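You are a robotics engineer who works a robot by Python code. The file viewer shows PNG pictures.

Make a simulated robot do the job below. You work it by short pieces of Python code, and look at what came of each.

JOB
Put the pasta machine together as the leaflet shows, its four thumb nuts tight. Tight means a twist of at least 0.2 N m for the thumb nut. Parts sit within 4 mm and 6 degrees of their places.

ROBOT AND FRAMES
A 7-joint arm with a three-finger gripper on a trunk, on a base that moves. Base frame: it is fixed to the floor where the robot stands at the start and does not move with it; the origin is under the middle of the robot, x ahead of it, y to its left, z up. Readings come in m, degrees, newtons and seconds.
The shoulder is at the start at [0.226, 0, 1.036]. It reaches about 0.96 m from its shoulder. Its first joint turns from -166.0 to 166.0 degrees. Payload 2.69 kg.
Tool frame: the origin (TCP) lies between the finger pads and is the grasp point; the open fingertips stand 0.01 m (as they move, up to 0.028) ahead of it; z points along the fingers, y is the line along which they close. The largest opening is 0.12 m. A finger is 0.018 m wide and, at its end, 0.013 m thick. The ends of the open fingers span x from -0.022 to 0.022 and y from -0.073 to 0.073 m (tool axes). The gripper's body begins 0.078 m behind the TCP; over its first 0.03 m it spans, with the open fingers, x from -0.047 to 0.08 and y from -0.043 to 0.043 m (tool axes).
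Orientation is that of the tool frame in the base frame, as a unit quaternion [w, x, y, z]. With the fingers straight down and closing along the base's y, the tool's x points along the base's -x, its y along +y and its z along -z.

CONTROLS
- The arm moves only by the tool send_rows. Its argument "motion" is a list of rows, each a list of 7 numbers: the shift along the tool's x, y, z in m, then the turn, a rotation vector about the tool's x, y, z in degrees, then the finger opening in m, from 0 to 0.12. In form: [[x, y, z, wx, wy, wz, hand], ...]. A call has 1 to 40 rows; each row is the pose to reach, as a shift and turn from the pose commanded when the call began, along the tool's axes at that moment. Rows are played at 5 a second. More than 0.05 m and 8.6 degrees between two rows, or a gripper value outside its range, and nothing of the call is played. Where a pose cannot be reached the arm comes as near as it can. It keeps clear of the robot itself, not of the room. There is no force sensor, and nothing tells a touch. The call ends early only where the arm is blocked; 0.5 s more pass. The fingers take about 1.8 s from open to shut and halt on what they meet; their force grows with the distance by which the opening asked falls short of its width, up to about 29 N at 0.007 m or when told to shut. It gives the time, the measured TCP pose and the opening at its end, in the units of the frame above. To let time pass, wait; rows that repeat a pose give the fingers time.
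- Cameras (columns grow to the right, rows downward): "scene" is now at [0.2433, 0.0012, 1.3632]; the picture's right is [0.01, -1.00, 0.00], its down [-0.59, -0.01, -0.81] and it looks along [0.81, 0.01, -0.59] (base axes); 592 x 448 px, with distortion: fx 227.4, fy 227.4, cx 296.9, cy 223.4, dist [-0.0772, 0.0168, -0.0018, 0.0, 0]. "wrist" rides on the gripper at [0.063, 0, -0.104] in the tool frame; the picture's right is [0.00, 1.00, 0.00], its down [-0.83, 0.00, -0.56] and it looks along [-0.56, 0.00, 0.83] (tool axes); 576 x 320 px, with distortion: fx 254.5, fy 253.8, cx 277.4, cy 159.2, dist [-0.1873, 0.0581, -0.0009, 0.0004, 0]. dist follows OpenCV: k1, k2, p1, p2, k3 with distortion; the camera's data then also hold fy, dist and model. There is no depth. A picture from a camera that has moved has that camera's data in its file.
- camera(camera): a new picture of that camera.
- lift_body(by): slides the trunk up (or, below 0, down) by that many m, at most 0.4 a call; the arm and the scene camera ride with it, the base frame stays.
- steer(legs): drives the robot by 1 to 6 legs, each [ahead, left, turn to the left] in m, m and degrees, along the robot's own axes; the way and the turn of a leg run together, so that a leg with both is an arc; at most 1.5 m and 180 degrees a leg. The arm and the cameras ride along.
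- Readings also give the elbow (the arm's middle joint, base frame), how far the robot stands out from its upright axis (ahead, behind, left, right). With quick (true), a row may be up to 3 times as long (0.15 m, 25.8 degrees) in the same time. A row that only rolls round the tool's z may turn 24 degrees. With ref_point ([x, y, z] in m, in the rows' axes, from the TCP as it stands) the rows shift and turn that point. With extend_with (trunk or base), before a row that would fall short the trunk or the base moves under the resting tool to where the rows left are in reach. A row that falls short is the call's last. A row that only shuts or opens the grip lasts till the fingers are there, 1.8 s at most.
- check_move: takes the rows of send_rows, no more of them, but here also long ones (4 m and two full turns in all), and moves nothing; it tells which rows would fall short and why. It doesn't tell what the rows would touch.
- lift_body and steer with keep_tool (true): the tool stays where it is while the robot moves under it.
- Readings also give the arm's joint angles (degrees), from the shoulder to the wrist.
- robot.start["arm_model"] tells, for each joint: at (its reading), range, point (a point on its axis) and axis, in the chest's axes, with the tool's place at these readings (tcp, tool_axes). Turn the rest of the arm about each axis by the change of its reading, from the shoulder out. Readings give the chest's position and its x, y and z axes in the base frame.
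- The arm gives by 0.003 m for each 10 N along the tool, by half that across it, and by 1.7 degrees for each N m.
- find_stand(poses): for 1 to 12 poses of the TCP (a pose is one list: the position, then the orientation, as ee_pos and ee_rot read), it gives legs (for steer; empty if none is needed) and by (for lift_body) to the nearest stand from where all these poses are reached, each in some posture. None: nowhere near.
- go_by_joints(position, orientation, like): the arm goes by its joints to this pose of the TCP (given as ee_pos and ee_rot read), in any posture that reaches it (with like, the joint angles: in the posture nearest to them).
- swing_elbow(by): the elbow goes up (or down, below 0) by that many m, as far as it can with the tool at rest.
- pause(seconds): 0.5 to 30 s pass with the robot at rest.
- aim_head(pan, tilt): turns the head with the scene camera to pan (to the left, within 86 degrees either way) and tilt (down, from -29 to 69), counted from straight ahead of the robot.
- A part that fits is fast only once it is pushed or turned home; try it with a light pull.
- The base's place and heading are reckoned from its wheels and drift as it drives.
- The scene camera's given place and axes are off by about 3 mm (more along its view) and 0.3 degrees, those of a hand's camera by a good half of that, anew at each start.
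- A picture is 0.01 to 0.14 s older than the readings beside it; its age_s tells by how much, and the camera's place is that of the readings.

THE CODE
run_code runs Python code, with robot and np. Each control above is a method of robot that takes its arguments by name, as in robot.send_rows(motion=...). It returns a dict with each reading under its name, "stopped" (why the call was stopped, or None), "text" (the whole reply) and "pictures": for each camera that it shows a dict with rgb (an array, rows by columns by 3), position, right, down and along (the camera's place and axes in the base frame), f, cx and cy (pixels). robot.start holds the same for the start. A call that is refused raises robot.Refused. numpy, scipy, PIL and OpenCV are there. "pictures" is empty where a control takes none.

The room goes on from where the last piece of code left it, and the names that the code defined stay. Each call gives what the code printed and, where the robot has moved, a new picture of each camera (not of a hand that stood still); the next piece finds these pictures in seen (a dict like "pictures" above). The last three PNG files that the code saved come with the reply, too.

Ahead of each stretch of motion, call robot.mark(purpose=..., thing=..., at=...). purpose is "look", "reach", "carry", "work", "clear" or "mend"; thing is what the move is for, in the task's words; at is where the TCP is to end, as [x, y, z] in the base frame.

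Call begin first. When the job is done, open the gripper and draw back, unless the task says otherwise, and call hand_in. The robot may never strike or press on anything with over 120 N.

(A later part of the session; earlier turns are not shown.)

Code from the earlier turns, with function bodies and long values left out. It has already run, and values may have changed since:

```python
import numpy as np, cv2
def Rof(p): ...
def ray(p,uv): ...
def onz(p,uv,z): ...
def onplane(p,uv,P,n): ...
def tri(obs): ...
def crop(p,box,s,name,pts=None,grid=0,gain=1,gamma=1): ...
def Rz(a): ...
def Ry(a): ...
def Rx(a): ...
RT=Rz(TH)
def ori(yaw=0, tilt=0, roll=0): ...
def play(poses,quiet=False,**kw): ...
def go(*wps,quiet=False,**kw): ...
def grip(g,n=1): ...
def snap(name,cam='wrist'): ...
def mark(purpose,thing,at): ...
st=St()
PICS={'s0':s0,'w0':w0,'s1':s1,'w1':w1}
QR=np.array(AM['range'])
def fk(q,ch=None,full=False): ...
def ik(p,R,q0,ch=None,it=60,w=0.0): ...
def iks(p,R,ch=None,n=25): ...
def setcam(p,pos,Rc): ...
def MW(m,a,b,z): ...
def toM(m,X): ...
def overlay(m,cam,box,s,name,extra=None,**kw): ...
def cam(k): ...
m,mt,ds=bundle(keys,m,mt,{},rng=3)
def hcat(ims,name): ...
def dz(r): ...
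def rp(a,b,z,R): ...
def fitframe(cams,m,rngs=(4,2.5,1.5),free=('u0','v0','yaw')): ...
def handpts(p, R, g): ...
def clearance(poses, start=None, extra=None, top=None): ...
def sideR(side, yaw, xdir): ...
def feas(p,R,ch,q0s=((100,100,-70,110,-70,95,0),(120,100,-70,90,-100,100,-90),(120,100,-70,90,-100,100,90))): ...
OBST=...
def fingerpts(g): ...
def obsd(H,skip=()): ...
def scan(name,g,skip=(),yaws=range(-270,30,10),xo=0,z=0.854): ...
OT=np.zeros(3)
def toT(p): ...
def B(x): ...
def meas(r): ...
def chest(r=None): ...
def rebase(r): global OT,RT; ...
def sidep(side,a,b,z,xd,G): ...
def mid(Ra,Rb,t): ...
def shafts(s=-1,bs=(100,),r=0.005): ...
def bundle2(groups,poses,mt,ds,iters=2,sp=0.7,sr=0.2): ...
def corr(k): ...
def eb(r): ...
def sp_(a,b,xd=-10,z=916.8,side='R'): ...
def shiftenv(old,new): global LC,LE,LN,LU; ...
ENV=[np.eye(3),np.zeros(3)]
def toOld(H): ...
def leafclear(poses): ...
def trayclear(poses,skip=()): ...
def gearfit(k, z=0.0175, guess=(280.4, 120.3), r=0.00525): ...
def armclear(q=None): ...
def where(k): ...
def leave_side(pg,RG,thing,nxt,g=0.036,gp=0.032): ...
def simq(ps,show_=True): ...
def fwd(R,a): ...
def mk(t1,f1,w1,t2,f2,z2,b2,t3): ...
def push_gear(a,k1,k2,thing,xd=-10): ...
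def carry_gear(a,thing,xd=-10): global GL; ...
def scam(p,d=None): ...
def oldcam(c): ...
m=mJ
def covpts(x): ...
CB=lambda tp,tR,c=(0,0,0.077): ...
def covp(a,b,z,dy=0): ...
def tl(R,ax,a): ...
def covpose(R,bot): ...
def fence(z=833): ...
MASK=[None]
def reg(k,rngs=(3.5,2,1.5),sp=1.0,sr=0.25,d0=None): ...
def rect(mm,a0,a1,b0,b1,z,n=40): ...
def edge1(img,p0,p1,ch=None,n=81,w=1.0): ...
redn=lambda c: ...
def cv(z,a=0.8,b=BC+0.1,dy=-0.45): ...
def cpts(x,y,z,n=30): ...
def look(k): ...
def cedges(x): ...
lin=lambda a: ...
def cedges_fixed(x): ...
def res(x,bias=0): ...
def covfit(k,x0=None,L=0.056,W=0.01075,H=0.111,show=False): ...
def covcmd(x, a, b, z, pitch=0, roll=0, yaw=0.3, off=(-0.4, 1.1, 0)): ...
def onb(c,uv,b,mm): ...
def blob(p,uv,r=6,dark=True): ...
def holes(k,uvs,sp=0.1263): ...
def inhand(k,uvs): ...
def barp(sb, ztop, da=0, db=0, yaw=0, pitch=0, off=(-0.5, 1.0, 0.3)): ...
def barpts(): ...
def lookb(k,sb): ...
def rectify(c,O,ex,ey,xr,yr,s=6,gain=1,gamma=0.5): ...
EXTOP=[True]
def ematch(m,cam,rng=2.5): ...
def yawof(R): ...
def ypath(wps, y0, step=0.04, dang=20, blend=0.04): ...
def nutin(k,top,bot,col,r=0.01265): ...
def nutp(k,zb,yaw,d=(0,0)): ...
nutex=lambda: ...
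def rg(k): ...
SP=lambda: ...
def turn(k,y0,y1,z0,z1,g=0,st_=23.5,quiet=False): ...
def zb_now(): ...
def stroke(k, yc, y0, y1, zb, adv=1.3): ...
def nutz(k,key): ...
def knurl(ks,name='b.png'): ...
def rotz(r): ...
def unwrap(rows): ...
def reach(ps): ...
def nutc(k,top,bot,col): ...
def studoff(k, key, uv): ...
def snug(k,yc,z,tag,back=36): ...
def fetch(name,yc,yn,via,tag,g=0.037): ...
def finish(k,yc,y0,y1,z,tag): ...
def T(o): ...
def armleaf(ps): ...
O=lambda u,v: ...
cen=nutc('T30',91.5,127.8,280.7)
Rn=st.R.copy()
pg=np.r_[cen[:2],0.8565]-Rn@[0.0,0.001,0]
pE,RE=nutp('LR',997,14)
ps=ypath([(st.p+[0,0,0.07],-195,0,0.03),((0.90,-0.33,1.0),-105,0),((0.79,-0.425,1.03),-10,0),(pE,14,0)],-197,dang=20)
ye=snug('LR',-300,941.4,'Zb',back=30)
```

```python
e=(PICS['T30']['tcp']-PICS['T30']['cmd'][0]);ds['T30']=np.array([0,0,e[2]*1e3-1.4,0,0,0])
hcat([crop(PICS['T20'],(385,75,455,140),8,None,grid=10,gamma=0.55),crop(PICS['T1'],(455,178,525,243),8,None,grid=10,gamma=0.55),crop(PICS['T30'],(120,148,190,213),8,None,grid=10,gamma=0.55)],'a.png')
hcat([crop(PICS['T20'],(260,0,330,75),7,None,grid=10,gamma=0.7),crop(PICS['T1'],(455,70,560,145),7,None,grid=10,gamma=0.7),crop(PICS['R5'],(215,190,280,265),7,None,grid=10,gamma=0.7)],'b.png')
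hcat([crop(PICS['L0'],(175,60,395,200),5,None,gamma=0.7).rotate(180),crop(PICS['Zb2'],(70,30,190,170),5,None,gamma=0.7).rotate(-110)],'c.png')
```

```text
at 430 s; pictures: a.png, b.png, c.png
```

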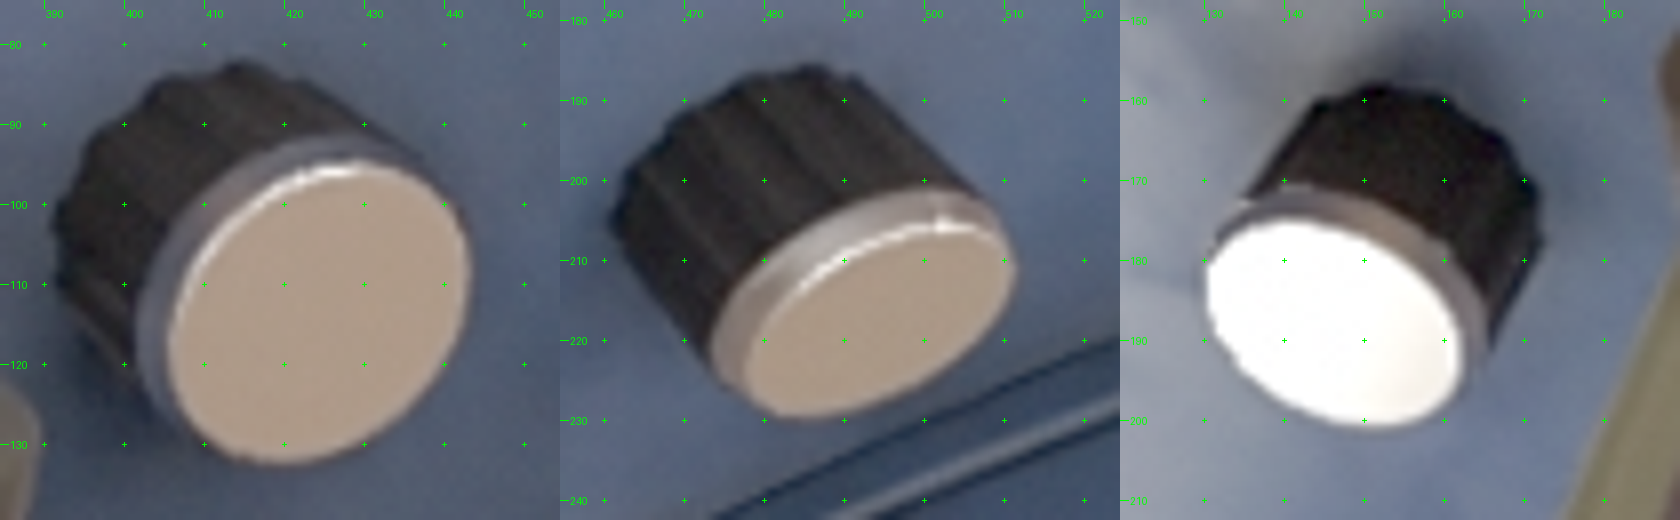

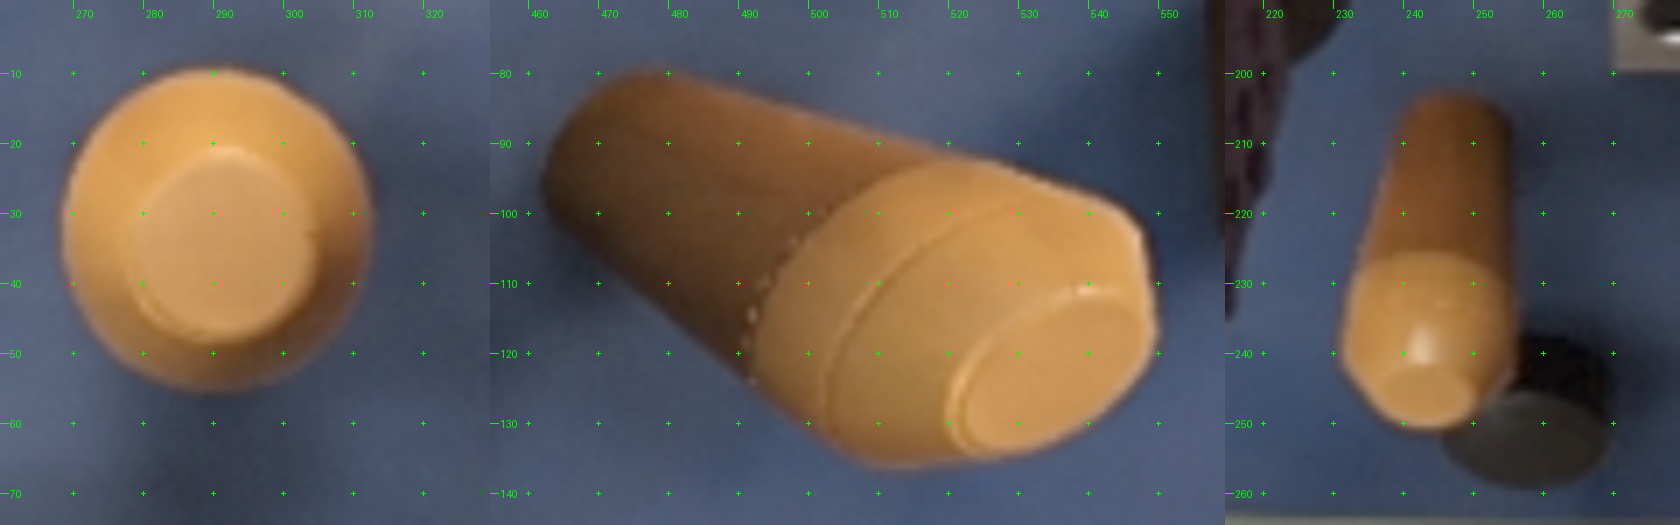

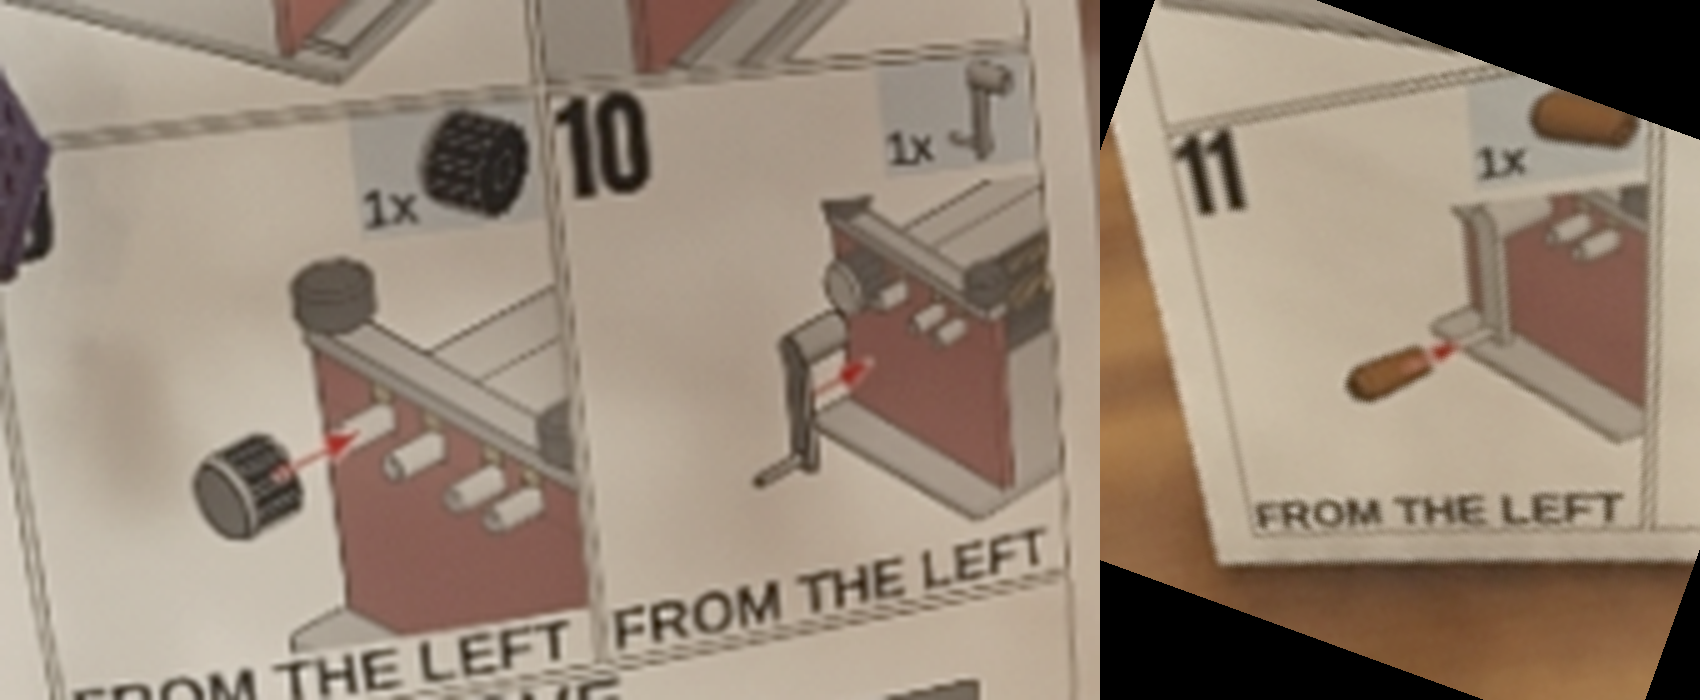

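```python
kn=T([('T20',(424.5,113.7)),('T1',(494.5,217.3)),('T30',(146.3,188))]);print('knob top',kn)
hd=T([('T20',(291.7,34.7)),('T1',(535.5,122.5)),('R5',(243,246.3))]);print('handle top',hd)
def axispts(k,X,uvs):
    # height and radius of silhouette points about a vertical axis through X
    c=cam(k);out=[]
    for uv in uvs:
        o,d=ray(c,uv);t=((X-o)[:2]@d[:2])/(d[:2]@d[:2]);P=o+t*d;out.append((round(P[2]*1e3,1),round(np.linalg.norm((P-X)[:2])*1e3,1)))
    return out
print('handle',axispts('R5',hd[0],[(238.7,208.5),(255.3,209),(233,232),(256.7,232),(231.2,239),(256.3,240)]))
print(axispts('T1',hd[0],[(481,79.5),(462.5,98),(522,91.8),(492.5,124),(543,98.5),(508,135.7)]))
print('knob',axispts('T1',kn[0],[(491.5,186.7),(461,207),(507,201.7),(474,223.5)]),axispts('T30',kn[0],[(143.5,161),(172,178.5),(135,172),(165.7,191)]))
c=cam('T20');print('knob r',np.linalg.norm(onz(c,(430,94.7),kn[0][2])-onz(c,(419,132.5),kn[0][2]))/2,'handle r',np.linalg.norm(onz(c,(268.3,32),0.862)-onz(c,(312.8,32),0.862))/2)
c=cam('R9');print('shaft ends',[toM(m,onz(c,uv,0.9168)).round(1) for uv in[(248,49.5),(249.7,83),(251.7,120.5),(252.7,141.5)]])
def sideL(phi=0,xd=0,psi=0):
    # fingers point to -b; phi: pitched down; psi: swung toward the rear; xd: camera side, 0 rear, 90 up, 180 front
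    return Rz(m['yaw']+psi)@Rx(phi)@sideR('L',0,xd)
print(sideL(20,90)[:,2])
for xd in(0,90,180):
    print('xd',xd);iks(MW(m,38,135,916.8),sideL(0,xd))
```

```text
knob top (array([ 0.9851, -0.1526,  0.8466]), array([1.5, 1.5, 0.4]))
handle top (array([ 0.8865, -0.1304,  0.8687]), array([2.4, 2.8, 0.7]))
handle [(np.float64(825.5), np.float64(8.1)), (np.float64(823.4), np.float64(7.7)), (np.float64(854.8), np.float64(9.7)), (np.float64(851.7), np.float64(10.8)), (np.float64(862.5), np.float64(10.2)), (np.float64(860.5), np.float64(11.0))]
[(np.float64(824.5), np.float64(8.7)), (np.float64(820.2), np.float64(5.8)), (np.float64(853.0), np.float64(10.8)), (np.float64(851.8), np.float64(9.1)), (np.float64(863.8), np.float64(11.0)), (np.float64(864.0), np.float64(9.8))]
knob [(np.float64(824.0), np.float64(15.3)), (np.float64(823.1), np.float64(13.8)), (np.float64(841.9), np.float64(15.3)), (np.float64(842.3), np.float64(13.6))] [(np.float64(822.5), np.float64(14.2)), (np.float64(823.1), np.float64(14.4)), (np.float64(838.6), np.float64(14.5)), (np.float64(839.8), np.float64(14.6))]
knob r 0.013559038477006577 handle r 0.010641987101205983
shaft ends [array([ 36. , 102. , 916.8]), array([ 10.7, 101.8, 916.8]), array([-21.1, 101.6, 916.8]), array([-41.1, 101.7, 916.8])]
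[-0.0078 -0.9397 -0.342 ]
xd 0
[-90.  90. 110. 132.   0.  48.  20.] elbow [0.45 0.05 1.02] margin 15
[ 81. -43. -88. 132.  50.  70. -30.] elbow [ 0.41 -0.06  0.77] margin 15
[  83.  -24.  -99.  132. -119.  -86.  139.] elbow [ 0.43 -0.16  0.7 ] margin 15
[ -79.  111.  123.  132.  151.  -55. -130.] elbow [0.51 0.02 1.14] margin 13
[  7.   7. -33. 132.  72. 110. -52.] elbow [ 0.49 -0.3   0.68] margin 5
[  12.    7.  -39.  132. -108. -111.  128.] elbow [ 0.5  -0.31  0.68] margin 4
xd 90
[-93.  79. 105. 132.  15.  50.  95.] elbow [0.43 0.04 0.95] margin 15
[-99.  38.  89. 132.  54.  74.  56.] elbow [ 0.42 -0.09  0.75] margin 15
[ 81. -38. -91. 132.  53.  74.  57.] elbow [ 0.42 -0.09  0.75] margin 15
[ -99.   37.   89.  132. -126.  -75. -124.] elbow [ 0.42 -0.09  0.74] margin 15
[  81.  -34.  -93.  132. -124.  -78. -126.] elbow [ 0.42 -0.11  0.73] margin 15
[-81. 108. 121. 132. 155. -53. -44.] elbow [0.5  0.03 1.13] margin 9
[ -2.   6. -24. 132.  71. 109.  39.] elbow [ 0.49 -0.3   0.68] margin 6
[   8.    7.  -35.  132. -108. -111. -142.] elbow [ 0.49 -0.3   0.68] margin 4
xd 180
[ -84.  103.  117.  132.  -19.   51. -141.] elbow [0.49 0.04 1.1 ] margin 15
[-96.  23.  80. 132.  62.  87. 138.] elbow [ 0.44 -0.16  0.7 ] margin 15
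[ -98.   52.   95.  132. -137.  -63.  -23.] elbow [ 0.41 -0.03  0.81] margin 15
[  81.  -35.  -92.  132. -125.  -77.  -35.] elbow [ 0.42 -0.1   0.74] margin 15
[-83. 106. 119. 132. 158. -52.  42.] elbow [0.5  0.03 1.11] margin 6
[   9.    7.  -35.  132. -108. -111.  -52.] elbow [ 0.49 -0.3   0.68] margin 4
at 430 s; pictures: none, as the robot has not moved
```

```python
def Rins(xd,tau):
    # part's axis along -b; camera side at xd; tau>0: hand leans to the camera side
    return sideR('L',m['yaw'],xd)@Ry(-tau)
print(Rins(225,-20)[:,2].round(2),Rins(225,-20)[:,1].round(2),Rins(90,20)[:,2].round(2),Rins(90,20)[:,1].round(2),Rins(270,-20)[:,1].round(2), (ori(0,20)[:,2]).round(2), (ori(0)@Ry(-20))[:,2].round(2))
def ikL(p,R,show=True,q0=None):
    best=None
    for q5 in(0,60,-60):
      for q7 in(-130,0,130):
        q,e,pts=ik(p,R,[-65,100,100,110,q5,70,q7] if q0 is None else q0,it=60,w=0.05)
        mg=np.minimum(q-QR[:,0],QR[:,1]-q).min()
        if e<1e-3 and q[0]<10 and q[2]>0 and q[5]>0 and q[1]>80 and (best is None or mg>best[0]): best=(mg,q,pts)
    if best is None: print('none');return None
    if show: print(best[1].round(),'elbow',best[2][3].round(2),'wrist',best[2][5].round(2))
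    return best[1]
print('knob place');ikL(MW(m,44,125,923),Rins(225,-20));ikL(MW(m,44,165,923),Rins(225,-20))
print('crank place');ikL(MW(m,12,130,924),Rins(90,20));ikL(MW(m,12,175,924),Rins(90,20));ikL(MW(m,12,130,924),Rins(270,-20))
print('handle place');ikL(MW(m,12,165,872),Rins(90,45));ikL(MW(m,12,205,872),Rins(90,45))
for y in range(-180,180,45): print('knob pick',y,end=' ');ikL(np.array([0.985,-0.153,0.865]),ori(y)@Ry(20))
print('crank pick');ikL(np.array([0.985,-0.262,0.875]),ori(180)@Ry(-20));ikL(np.array([0.985,-0.262,0.875]),ori(0)@Ry(20))
for y in range(-180,180,45): print('handle pick',y,end=' ');ikL(np.array([0.886,-0.13,0.875]),ori(y)@Ry(-45))
```

```text
[-0.25 -0.94 -0.24] [ 0.71 -0.01 -0.71] [-0.01 -0.94 -0.34] [-1.    0.01  0.  ] [ 1.   -0.01 -0.  ] [ 0.34  0.   -0.94] [ 0.34  0.   -0.94]
knob place
[ -79.   98.  102.  126.    8.   57. -128.] elbow [0.52 0.03 1.07] wrist [ 0.79 -0.19  0.98]
[ -83.   97.  102.  123.    9.   64. -128.] elbow [0.5  0.04 1.07] wrist [ 0.79 -0.15  0.98]
crank place
[-94.  95.  97. 141.  22.  44.  81.] elbow [0.43 0.05 1.06] wrist [ 0.7  -0.19  1.  ]
[-98. 104. 101. 137.   9.  50.  97.] elbow [0.41 0.04 1.11] wrist [ 0.7  -0.14  1.  ]
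[-93. 103. 100. 141.  12.  42. -88.] elbow [0.44 0.04 1.1 ] wrist [ 0.7  -0.19  1.  ]
handle place
[-91. 112.  96. 142.  36.  42.  69.] elbow [0.45 0.02 1.16] wrist [ 0.7  -0.21  1.04]
[-96. 110.  96. 139.  35.  49.  74.] elbow [0.42 0.03 1.15] wrist [ 0.7  -0.17  1.04]
knob pick -180 [-69.  97.  87. 101.  94.  74. -33.] elbow [0.58 0.01 1.07] wrist [ 0.9  -0.15  1.09]
knob pick -135 [-61. 103.  93.  99.  98.  83. -84.] elbow [ 0.62 -0.02  1.11] wrist [ 0.93 -0.21  1.09]
knob pick -90 [ -50.  107.  100.   86.   89.   93. -124.] elbow [ 0.67 -0.07  1.13] wrist [ 0.98 -0.23  1.09]
knob pick -45 [ -41.  110.  111.   69.   72.   98. -157.] elbow [ 0.7  -0.11  1.14] wrist [ 1.04 -0.21  1.09]
knob pick 0 [-42. 100.  99.  57.  72. 108. 166.] elbow [ 0.71 -0.1   1.09] wrist [ 1.07 -0.15  1.09]
knob pick 45 [-47. 106. 108.  59.  51.  95. 127.] elbow [ 0.68 -0.08  1.12] wrist [ 1.04 -0.1   1.09]
knob pick 90 [-60.  96.  89.  74.  66.  88.  76.] elbow [ 0.63 -0.02  1.07] wrist [ 0.99 -0.07  1.09]
knob pick 135 [-68.  88.  80.  91.  84.  82.  22.] elbow [0.59 0.01 1.02] wrist [ 0.93 -0.1   1.09]
crank pick
[-33. 110. 112.  63.  54.  99. -23.] elbow [ 0.72 -0.15  1.14] wrist [ 1.07 -0.26  1.1 ]
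[-34. 108. 109.  63.  57. 101. 156.] elbow [ 0.72 -0.15  1.13] wrist [ 1.07 -0.26  1.1 ]
handle pick -180 none
handle pick -135 [-52. 109. 123.  61.  26. 107. -42.] elbow [ 0.66 -0.06  1.13] wrist [ 1.   -0.01  1.04]
handle pick -90 [-79.  91.  89.  84.  44.  87. -94.] elbow [0.52 0.03 1.04] wrist [0.89 0.04 1.04]
handle pick -45 [ -97.   95.   92.  112.   58.   49. -139.] elbow [0.41 0.05 1.06] wrist [ 0.77 -0.01  1.04]
handle pick 0 [-98.  99.  92. 133. 117.  48. 130.] elbow [0.41 0.04 1.09] wrist [ 0.72 -0.13  1.04]
handle pick 45 [-76. 107.  95. 132. 125.  86.  73.] elbow [0.54 0.02 1.13] wrist [ 0.77 -0.25  1.04]
handle pick 90 [-54. 113. 105. 111. 101. 104.  38.] elbow [ 0.64 -0.06  1.16] wrist [ 0.89 -0.3   1.04]
handle pick 135 [-40. 116. 122.  83.  70. 109.  17.] elbow [ 0.69 -0.12  1.17] wrist [ 1.   -0.25  1.04]
at 430 s; pictures: none, as the robot has not moved
```

```python
def jsim(qs,g=0.04,n=21,show=True):
    out=[];rep=[]
    for A,Bq in zip(qs[:-1],qs[1:]):
        A=np.array(A,float);Bq=np.array(Bq,float);F=[fk(A+(Bq-A)*t,None,True) for t in np.linspace(0,1,n)]
        P=np.array([f[0] for f in F]);d=P[-1]-P[0];t=np.clip((P-P[0])@d/(d@d),0,1);dev=np.linalg.norm(P-P[0]-t[:,None]*d,axis=1).max()
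        H=np.vstack([handpts(f[0],f[1],g) for f in F]);El=np.array([f[2][3] for f in F]);Wr=np.array([f[2][5] for f in F])
        rep.append(dict(dev=dev,sink=min(P[0,2],P[-1,2])-P[:,2].min(),elbowz=El[:,2].min(),umax=H[:,0].max(),wristz=Wr[:,2].max(),wristu=Wr[:,0].max(),L=np.linalg.norm(np.diff(P,axis=0),axis=1).sum()))
        if show: print({k:round(float(v),3) for k,v in rep[-1].items()},P[0].round(3),P[-1].round(3))
        out+=[(f[0],f[1],g) for f in F]
    return out,rep
pA=st.p+[0,0.02,0.055];qA=ik(pA,st.R,st.r['joint angles'])[0];print(qA.round())
KN=np.array([0.9851,-0.1526,0.847]);RK=ori(-90)@Ry(20)
pD=KN-RK[:,2]*0.11;qD=ikL(pD,RK)
for qB in([-10,76,0,85,0,108,10],[-5,74,0,100,0,110,10],[0,76,0,110,0,112,10],[-15,78,10,95,10,110,0]):
    print(qB);ps,rep=jsim([qA,qB,qD]);leafclear(ps);clearance(ps[1:],start=ps[0],top=957)
print('direct');jsim([qA,qD]);
cs=scam(PICS['s26']);print('shelf',[onplane(cs,uv,[1.18,0,0],np.array([1.,0,0])).round(2) for uv in[(165,94),(425,94),(300,43)]])
```

```text
[ 90. 115. -65. 119. -56.  98. 148.]
[ -47.  112.   93.   83.   84.  101. -124.] elbow [ 0.67 -0.09  1.16] wrist [ 0.99 -0.27  1.17]
[-10, 76, 0, 85, 0, 108, 10]
{'dev': 0.109, 'sink': 0.0, 'elbowz': 0.977, 'umax': 0.838, 'wristz': 1.396, 'wristu': 0.92, 'L': 0.538} [ 0.752 -0.44   1.027] [ 0.689 -0.264  1.31 ]
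{'dev': 0.271, 'sink': 0.0, 'elbowz': 0.977, 'umax': 1.045, 'wristz': 1.35, 'wristu': 0.985, 'L': 0.82} [ 0.689 -0.264  1.31 ] [ 0.985 -0.19   0.95 ]
leaflet clearance 27 mm
clearance to plates/studs 42.7 mm at row 0
[-5, 74, 0, 100, 0, 110, 10]
{'dev': 0.124, 'sink': 0.0, 'elbowz': 0.964, 'umax': 0.824, 'wristz': 1.382, 'wristu': 0.847, 'L': 0.513} [ 0.752 -0.44   1.027] [ 0.619 -0.294  1.262]
{'dev': 0.271, 'sink': 0.0, 'elbowz': 0.964, 'umax': 1.041, 'wristz': 1.351, 'wristu': 0.985, 'L': 0.837} [ 0.619 -0.294  1.262] [ 0.985 -0.19   0.95 ]
leaflet clearance 30 mm
clearance to plates/studs 42.7 mm at row 0
[0, 76, 0, 110, 0, 112, 10]
{'dev': 0.136, 'sink': 0.0, 'elbowz': 0.977, 'umax': 0.816, 'wristz': 1.379, 'wristu': 0.775, 'L': 0.504} [ 0.752 -0.44   1.027] [ 0.567 -0.312  1.228]
{'dev': 0.272, 'sink': 0.0, 'elbowz': 0.977, 'umax': 1.038, 'wristz': 1.363, 'wristu': 0.985, 'L': 0.861} [ 0.567 -0.312  1.228] [ 0.985 -0.19   0.95 ]
leaflet clearance 27 mm
clearance to plates/studs 42.7 mm at row 0
[-15, 78, 10, 95, 10, 110, 0]
{'dev': 0.162, 'sink': 0.0, 'elbowz': 0.989, 'umax': 0.822, 'wristz': 1.413, 'wristu': 0.86, 'L': 0.629} [ 0.752 -0.44   1.027] [ 0.646 -0.344  1.278]
{'dev': 0.222, 'sink': 0.0, 'elbowz': 0.989, 'umax': 1.041, 'wristz': 1.348, 'wristu': 0.985, 'L': 0.735} [ 0.646 -0.344  1.278] [ 0.985 -0.19   0.95 ]
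leaflet clearance 35 mm
clearance to plates/studs 42.7 mm at row 0
direct
{'dev': 0.51, 'sink': 0.0, 'elbowz': 1.163, 'umax': 1.045, 'wristz': 1.514, 'wristu': 0.985, 'L': 1.907} [ 0.752 -0.44   1.027] [ 0.985 -0.19   0.95 ]
shelf [array([1.18, 0.09, 1.28]), array([ 1.18, -0.68,  1.28]), array([ 1.18, -0.31,  1.39])]
at 430 s; pictures: none, as the robot has not moved
```

```python
def ikR(p,R,s,f=0.0,show=True):
    c,C=chest();ch=(c+[f,s,0],C);best=None
    for q2 in(100,118):
      for q7 in(-130,0,130):
        q,e,pts=ik(p,R,[80,q2,-100,120,-90,95,q7],ch=ch,it=70,w=0.1)
        mg=np.minimum(q-QR[:,0],QR[:,1]-q).min()
        if e<1e-3 and q[0]>10 and q[2]<0 and q[5]>0 and q[1]>80 and (best is None or mg>best[0]): best=(mg,q,pts)
    if best is None: print('none');return None
    if show: print(best[1].round(),'margin %.0f'%best[0],'elbow',best[2][3].round(2))
    return best[1]
for s_ in(0.2,0.3,0.38):
    print('--- s',s_)
    for nm,p,R in(('knob A',MW(m,44,125,923),Rins(225,-20)),('knob A pre',MW(m,44,160,923),Rins(225,-20)),('knob front',MW(m,28,122,917),Rins(180,25)),('knob up40',MW(m,38,120,930),Rins(90,40)),('crank',MW(m,12,130,924),Rins(90,22)),('crank pre',MW(m,12,170,924),Rins(90,22)),('handle',MW(m,12,165,872),Rins(90,45)),('handle pre',MW(m,12,205,872),Rins(90,45)),('crank pick',np.array([0.985,-0.262,0.875]),ori(180)@Ry(-22))):
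        print(nm,end=' ');ikR(p,R,s_)
```

```text
--- s 0.2
knob A none
knob A pre none
knob front none
knob up40 [  92.  114.  -90.  136. -109.  107.  132.] margin 8 elbow [ 0.44 -0.44  1.18]
crank [  82.  121. -106.  144. -117.  115.  149.] margin 0 elbow [ 0.5  -0.42  1.21]
crank pre none
handle [  89.  112.  -96.  143. -108.  105.  143.] margin 4 elbow [ 0.46 -0.45  1.16]
handle pre [  82.  114.  -96.  145. -102.  107.  151.] margin 2 elbow [ 0.5  -0.44  1.17]
crank pick [  38.  106. -111.   54.  -60.  105.   12.] margin 10 elbow [ 0.71 -0.3   1.12]
--- s 0.3
knob A [  77.  119. -118.  121. -122.  115.  -83.] margin 0 elbow [ 0.53 -0.32  1.19]
knob A pre [  72.  122. -120.  124. -115.  115.  -77.] margin 0 elbow [ 0.55 -0.3   1.21]
knob front none
knob up40 [ 101.  109.  -91.  127. -120.  101.  115.] margin 14 elbow [ 0.39 -0.35  1.15]
crank [  97.  113. -103.  136. -136.  109.  129.] margin 6 elbow [ 0.41 -0.35  1.16]
crank pre [  92.  116. -104.  140. -129.  113.  136.] margin 2 elbow [ 0.44 -0.34  1.18]
handle [ 101.  107.  -96.  135. -119.  100.  124.] margin 12 elbow [ 0.39 -0.36  1.13]
handle pre [  97.  109.  -96.  139. -115.  102.  131.] margin 8 elbow [ 0.41 -0.36  1.14]
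crank pick [  39.  104. -114.   39.  -64.  108.   -4.] margin 7 elbow [ 0.72 -0.21  1.1 ]
--- s 0.38
knob A [  84.  115. -117.  113. -133.  109.  -94.] margin 6 elbow [ 0.49 -0.26  1.17]
knob A pre [  81.  117. -117.  117. -128.  112.  -90.] margin 3 elbow [ 0.5  -0.25  1.18]
knob front none
knob up40 [ 104.  105.  -91.  117. -126.   95.  104.] margin 19 elbow [ 0.37 -0.28  1.12]
crank [ 104.  108. -103.  128. -144.  100.  118.] margin 15 elbow [ 0.37 -0.27  1.14]
crank pre [ 101.  111. -103.  132. -140.  105.  123.] margin 10 elbow [ 0.39 -0.27  1.15]
handle [ 107.  103.  -95.  126. -125.   94.  111.] margin 21 elbow [ 0.35 -0.28  1.11]
handle pre [ 104.  105.  -96.  130. -122.   97.  117.] margin 17 elbow [ 0.37 -0.28  1.12]
crank pick none
at 430 s; pictures: none, as the robot has not moved
```

```python
def ikS(p,R,s,f=0.0):
    # best joint margin over the elbow's swing
    c,C=chest();ch=(c+[f,s,0],C);best=(-99,None)
    for q7 in(-100,10,120):
        q,e,pts=ik(p,R,[80,108,-105,110,-110,100,q7],ch=ch,it=40,w=0.0)
        if e>1e-3: q,e,pts=ik(p,R,q,ch=ch,it=60,w=0.1)
        if e>1e-3 or not(q[2]<0 and q[5]>0): continue
        for sg in(1,-1):
            qq=q.copy()
            for i in range(25):
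                mg=np.minimum(qq-QR[:,0],QR[:,1]-qq).min()
                if mg>best[0] and qq[1]>92: best=(mg,qq.copy())
                pp,RR,pts,axs=fk(qq,ch,True);J=np.vstack([np.cross(axs,pp-pts).T,0.3*axs.T]);nv=np.linalg.svd(J)[2][-1];nv*=np.sign(nv[2])*sg
                qq,e,_=ik(p,R,qq+3*nv,ch=ch,it=6)
                if e>1e-3: break
        break
    return best
G=lambda P,R,d:P-R[:,2]*d
for s_,f_ in((0.30,0.01),(0.34,0.01),(0.38,0.01)):
    print('--- s',s_)
    for tau in(-22,-30):
        R=Rins(228,tau);print('knobA',tau,[round(ikS(G(MW(m,38,b,916.8),R,0.024),R,s_,f_)[0]) for b in(102,135)])
    R=Rins(90,30);print('knob up30',[round(ikS(G(MW(m,38,b,916.8),R,0.024),R,s_,f_)[0]) for b in(107,135)])
    for ph in(12,18,24):
        R=Rins(90,ph);Rp=ori(180)@Ry(-ph)
        print('crank',ph,[round(ikS(G(MW(m,12,b,916.8),R,0.024),R,s_,f_)[0]) for b in(110,145)],'pick',[round(ikS(G(np.array([0.979,-0.262,z]),Rp,0.024),Rp,s_,f_)[0]) for z in(0.851,0.9)])
```

```text
--- s 0.3
knobA -22 [3, 1]
knobA -30 [3, 2]
knob up30 [11, 9]
crank 12 [3, 1] pick [17, 14]
crank 18 [6, 3] pick [15, 11]
crank 24 [9, 6] pick [11, 6]
--- s 0.34
knobA -22 [5, 3]
knobA -30 [5, 3]
knob up30 [14, 12]
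crank 12 [7, 4] pick [18, 14]
crank 18 [9, 7] pick [15, 11]
crank 24 [12, 8] pick [7, -99]
--- s 0.38
knobA -22 [7, 5]
knobA -30 [8, 6]
knob up30 [17, 14]
crank 12 [10, 7] pick [18, 14]
crank 18 [13, 10] pick [13, 7]
crank 24 [16, 12] pick [-99, -99]
at 430 s; pictures: none, as the robot has not moved
```

```python
crop(PICS['s0'],None,2.2,'a.png',gamma=0.6,grid=40)
crop(PICS['s26'],(0,300,300,448),4.5,'b.png',gamma=0.5,grid=20)
hcat([crop(PICS[k],None,1.5,None,gamma=0.6) for k in('V0','U2')],'c.png')
print(PICS['s0']['position'],PICS['s0']['along'],OT,robot.start['text'])
```

```text
[ 0.2236 -0.0959  1.3632] [ 0.7442 -0.312  -0.5906] [0.0188 0.0429 0.    ] time: 0.0
ee_pos: [0.4829, -0.1862, 1.129]
ee_rot: [0.001, 0.002, 1.0, 0.0]
gripper_width: 0.12
joint angles: [99.8, 111.6, -48.1, 113.1, -49.9, 115.2, -148.9]
elbow: [0.1981, -0.3252, 1.1905]
trunk travel left (down, up): [-0.613, 0.0]
robot x, y, heading: [-0.0007, 0.0028, -0.2]
stands out: [0.532, 0.306, 0.306, 0.402]
chest position: [0.1251, -0.0007, 1.0364]
chest axes: [[1.0, 0.0, 0.0], [0.0, 1.0, 0.0], [0.0, 0.0, 1.0]]
head pan, tilt: [0.8, 36.2]
at 430 s; pictures: a.png, b.png, c.png
```

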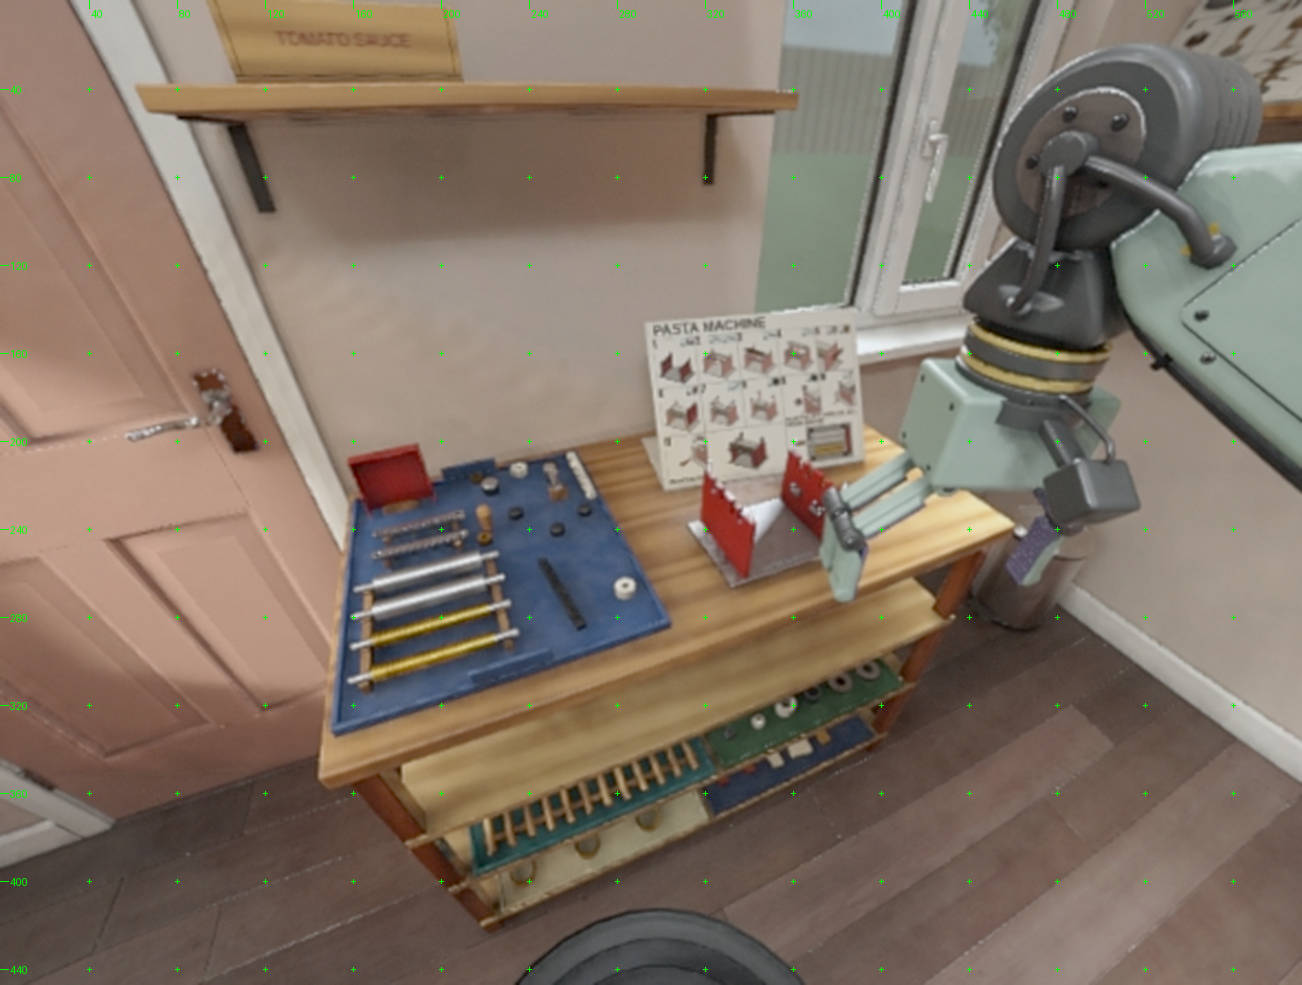

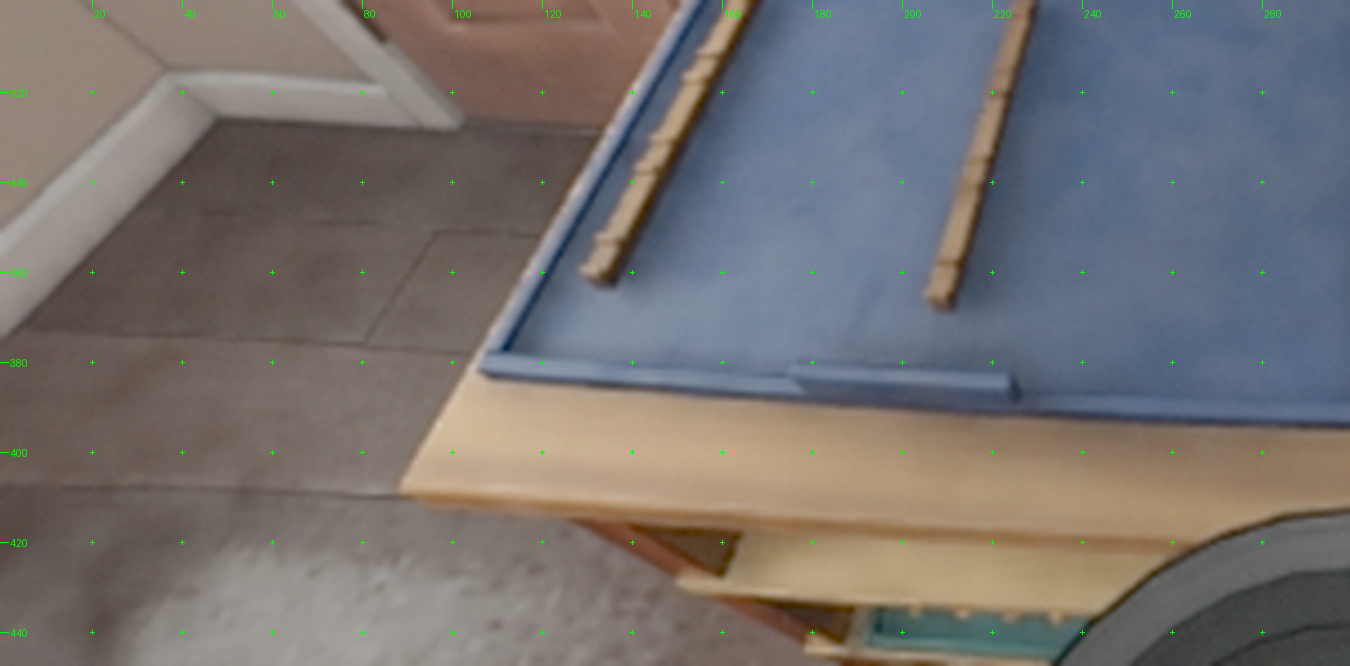

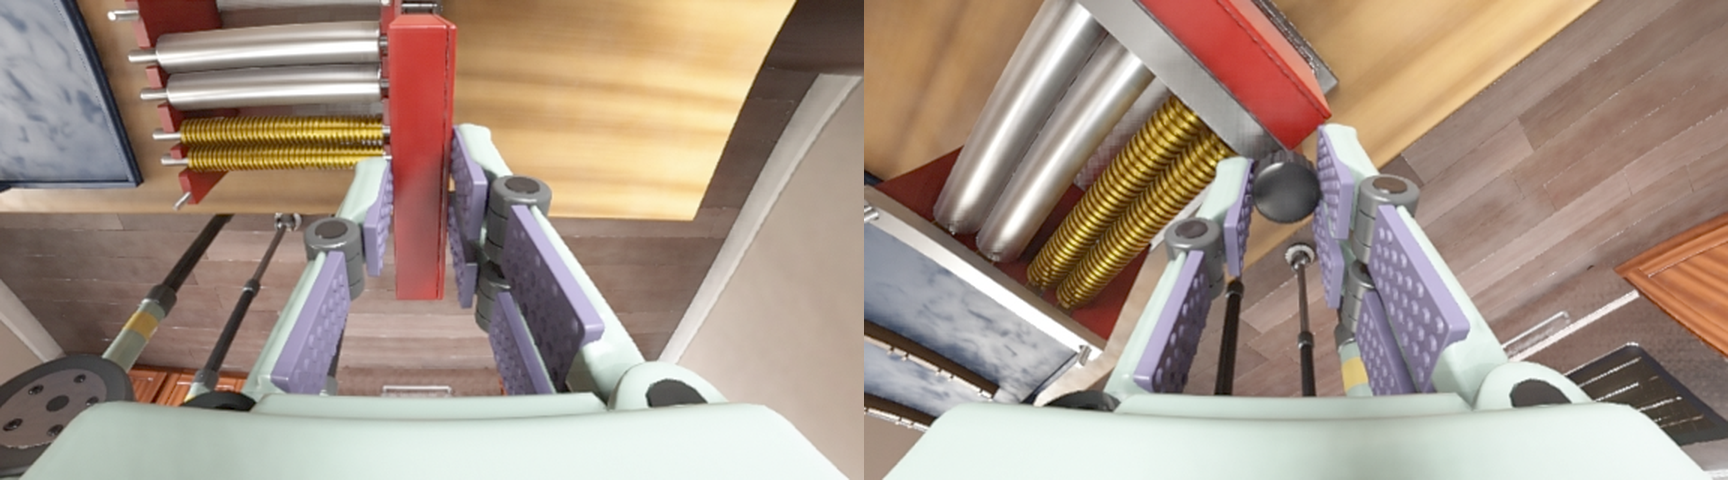

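```python
fromOld=lambda X:ENV[0]@np.array(X)+ENV[1]
c=PICS['s0']
print('leg foot',[fromOld(onz(c,uv,0.0)).round(3) for uv in[(222,421),(228,418),(397,341)]])
print('table corner',fromOld(onz(c,(145.5,353),0.82)).round(3),fromOld(onz(c,(460.5,237),0.82)).round(3))
cs=scam(PICS['s26']);print('corner now',onz(cs,(88.5,407.5),0.82).round(3))
for uv0,uv1 in(((184.5,384),(149.5,429)),((204,404),(178.5,443.5))):
    c0=setcam(c,fromOld(c['position']),Rof(c)@ENV[0].T);print('shelf corner',tri([(c0,uv0),(cs,uv1)]))
print('feet',[onz(cam(k),uv,0.03).round(3) for k,uv in(('V0',(192,146.5)),('U2',(290,171)),('Z2',(384,35)),('Z2',(436,-3)),('Za2',(374,63)),('Za2',(430,42)))])
print('base centre',RT.T@(np.array([0.3227,-0.1647,0])-OT),chest()[0])
crop(PICS['Za2'],(340,0,576,320),3.5,'a.png',gamma=0.6,grid=20)
```

```text
leg foot [array([ 0.575,  0.102, -0.   ]), array([0.576, 0.073, 0.   ]), array([ 0.553, -0.938,  0.   ])]
table corner [0.541 0.114 0.82 ] [ 0.543 -0.962  0.82 ]
corner now [0.545 0.1   0.82 ]
shelf corner (array([0.5624, 0.1058, 0.5425]), array([0.9885, 1.1471]))
shelf corner (array([0.5641, 0.1021, 0.3133]), array([1.2208, 1.4147]))
feet [array([ 0.058, -0.175,  0.03 ]), array([ 0.063, -0.167,  0.03 ]), array([ 0.322, -0.164,  0.03 ]), array([ 0.082, -0.173,  0.03 ]), array([ 0.321, -0.157,  0.03 ]), array([ 0.072, -0.162,  0.03 ])]
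base centre [ 0.1957 -0.3118  0.    ] [ 0.3198 -0.3125  1.0295]
at 430 s; pictures: a.png
```

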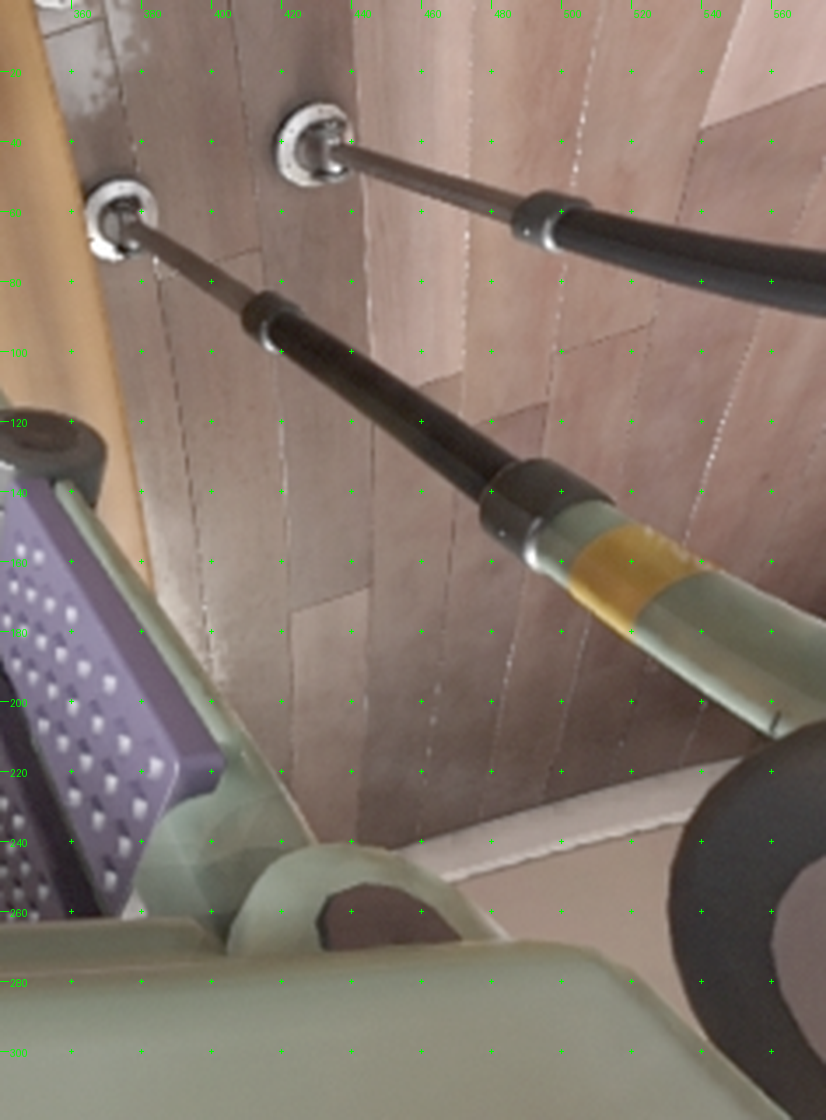

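```python
p0=st.p.copy()
mark('clear','thumb nut',p0+[0,0,0.05])
play([(p0,st.R,0.036)],quiet=True)
r=go((p0+[0,0,0.05],ori(ye+15),0.04,0.02))
snap('s27','scene');snap('A0')
MASK[0]=lambda uv,c:((uv[:,0]>440)&(uv[:,1]<362)&(c['cam']=='scene'))
mB4=fitframe([scam(PICS['s27'])],m)
mark('reach','knob',st.p+[0.01,0.38,0])
r=robot.steer(legs=[[0.01,0.392,0.0]]);print(r['text'])
```

```text
t 432.0 stop None p [ 0.7513 -0.4597  1.0254] err mm [-0.2  0.2  3. ] rot [ 0.16 -0.04  0.27] g 0.0391 q [90.5, 111.5, -64.1, 118.2, -58.2, 100.6, 131.4] trunk 0.008
frame {'u0': 685.34, 'v0': -536.98, 'yaw': -0.44} [(106, 0.21)]
time: 435.7
ee_pos: [0.739, 0.2957, 1.024]
ee_rot: [0.001, 0.808, -0.589, -0.001]
gripper_width: 0.0391
joint angles: [90.5, 111.5, -64.1, 118.2, -58.2, 100.6, 131.5]
elbow: [0.5341, 0.0085, 1.1753]
trunk travel left (down, up): [-0.606, 0.007]
robot x, y, heading: [0.1683, 0.2096, 23.8]
stands out: [0.608, 0.306, 0.306, 0.406]
chest position: [0.2842, 0.2581, 1.0291]
chest axes: [[0.9154, 0.4025, -0.0002], [-0.4025, 0.9154, 0.0001], [0.0002, 0.0, 1.0]]
head pan, tilt: [0.8, 36.2]
at 436 s; pictures: scene, wrist
```

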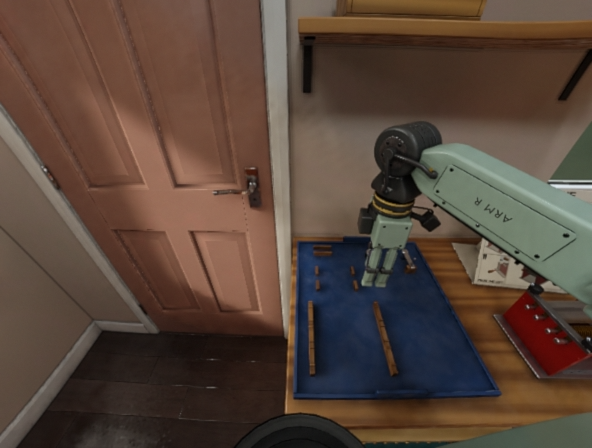

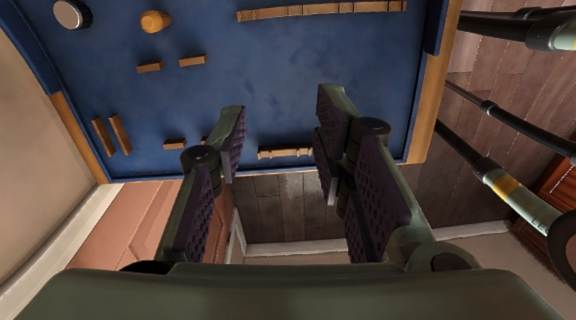

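```python
import inspect
import dis
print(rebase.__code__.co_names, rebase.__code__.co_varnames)
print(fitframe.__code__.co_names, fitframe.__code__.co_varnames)
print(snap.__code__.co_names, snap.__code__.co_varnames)
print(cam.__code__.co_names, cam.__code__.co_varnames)
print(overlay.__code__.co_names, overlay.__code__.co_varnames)
print(st.p)
rebase(r)
print(st.p, st.R.round(3))
mPrev=dict(m)
snap('s9','scene');snap('w9')
from PIL import Image
Image.fromarray(PICS['s9']['rgb']).resize((1184,896),Image.LANCZOS).save('a.png')
Image.fromarray(PICS['w9']['rgb']).resize((1152,640),Image.LANCZOS).save('b.png')
print(PICS['s9'].keys())
```

```text
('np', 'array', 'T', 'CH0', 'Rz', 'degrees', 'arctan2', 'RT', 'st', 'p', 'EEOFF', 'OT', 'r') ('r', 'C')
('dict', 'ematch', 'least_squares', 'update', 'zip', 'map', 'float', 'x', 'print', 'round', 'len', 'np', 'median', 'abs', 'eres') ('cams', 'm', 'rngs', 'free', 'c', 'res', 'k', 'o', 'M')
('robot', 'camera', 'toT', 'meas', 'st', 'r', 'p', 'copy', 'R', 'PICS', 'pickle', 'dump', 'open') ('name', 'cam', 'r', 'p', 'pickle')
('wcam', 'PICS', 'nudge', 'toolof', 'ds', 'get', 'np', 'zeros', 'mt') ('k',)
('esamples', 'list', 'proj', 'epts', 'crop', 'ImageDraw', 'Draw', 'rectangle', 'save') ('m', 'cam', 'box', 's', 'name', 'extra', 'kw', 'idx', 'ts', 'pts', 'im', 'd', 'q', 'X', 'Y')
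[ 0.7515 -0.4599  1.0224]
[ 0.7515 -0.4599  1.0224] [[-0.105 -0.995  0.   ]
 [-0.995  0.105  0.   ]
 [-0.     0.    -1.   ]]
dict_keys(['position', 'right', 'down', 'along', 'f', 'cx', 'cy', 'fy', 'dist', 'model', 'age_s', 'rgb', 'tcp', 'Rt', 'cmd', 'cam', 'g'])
at 436 s; pictures: a.png, b.png
```

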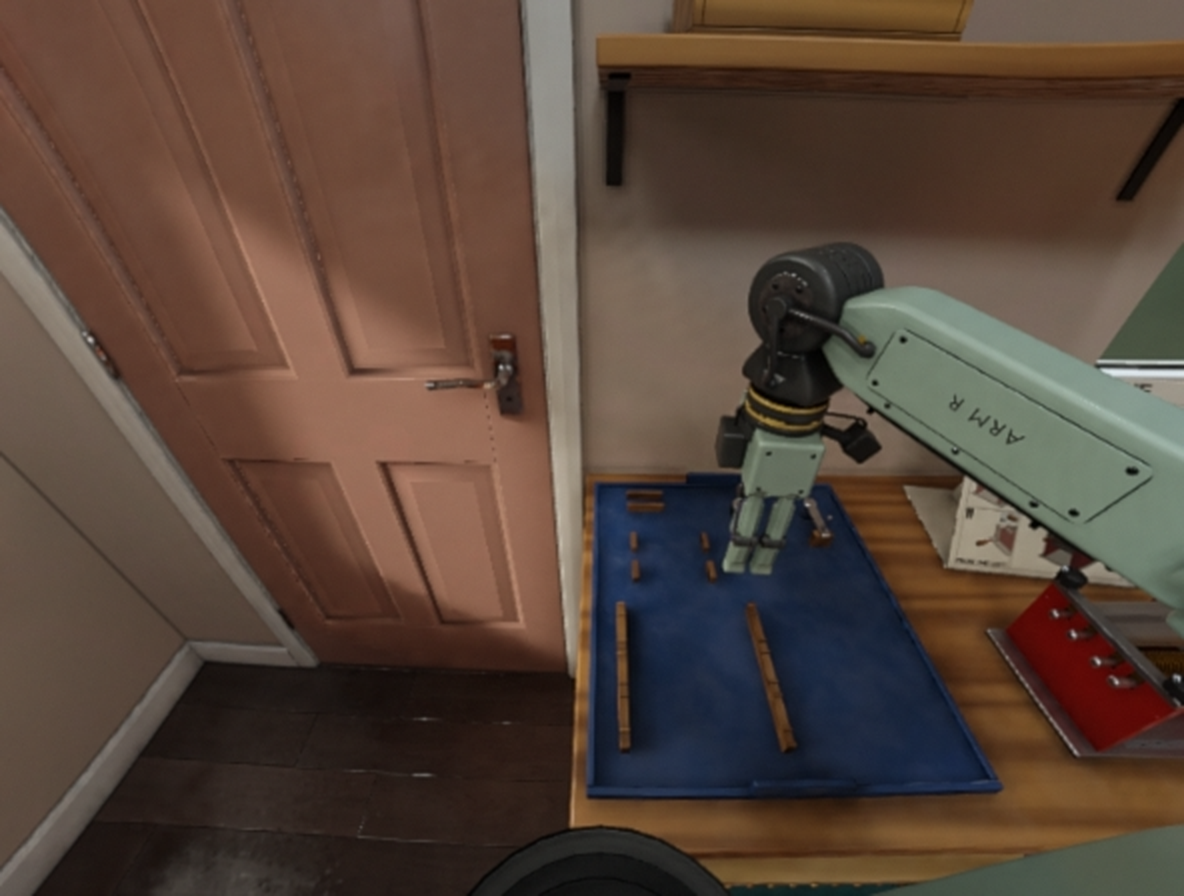

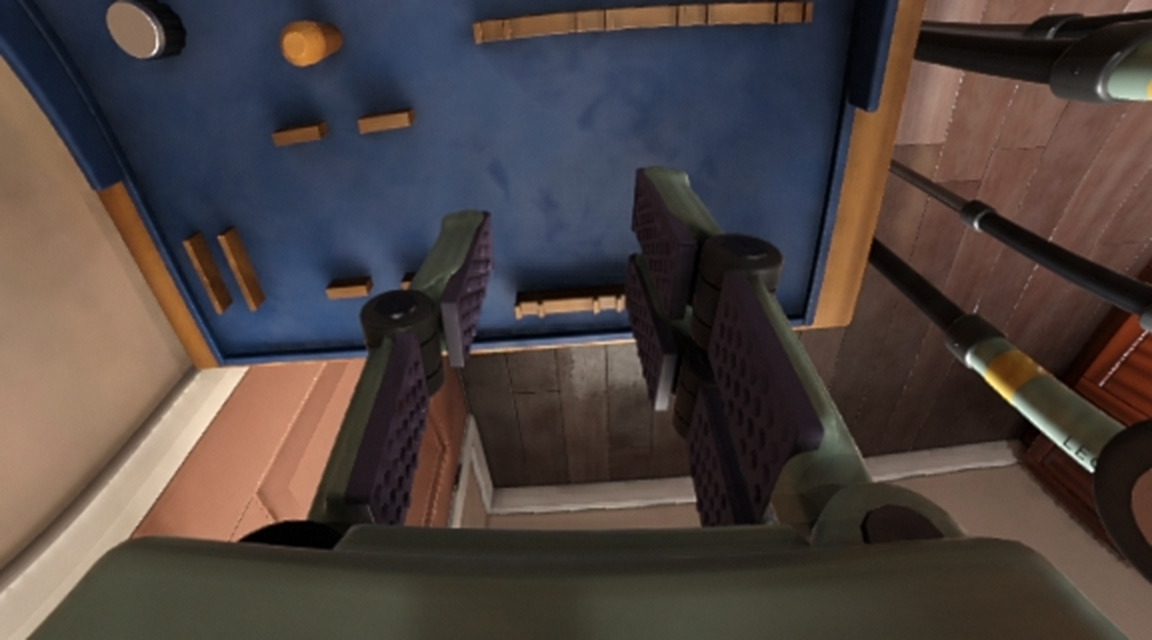

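```python
print(MASK, EXTOP)
mg=dict(mPrev);mg['u0']-=10;mg['v0']-=385
c=scam(PICS['s9'])
overlay(mg,c,(472,260,592,400),7,'a.png')
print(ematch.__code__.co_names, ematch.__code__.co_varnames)
print(c['position'])
```

```text
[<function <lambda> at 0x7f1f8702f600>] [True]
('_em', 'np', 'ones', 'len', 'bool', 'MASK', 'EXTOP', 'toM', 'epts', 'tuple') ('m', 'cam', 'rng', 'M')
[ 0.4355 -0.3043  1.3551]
at 436 s; pictures: a.png
```

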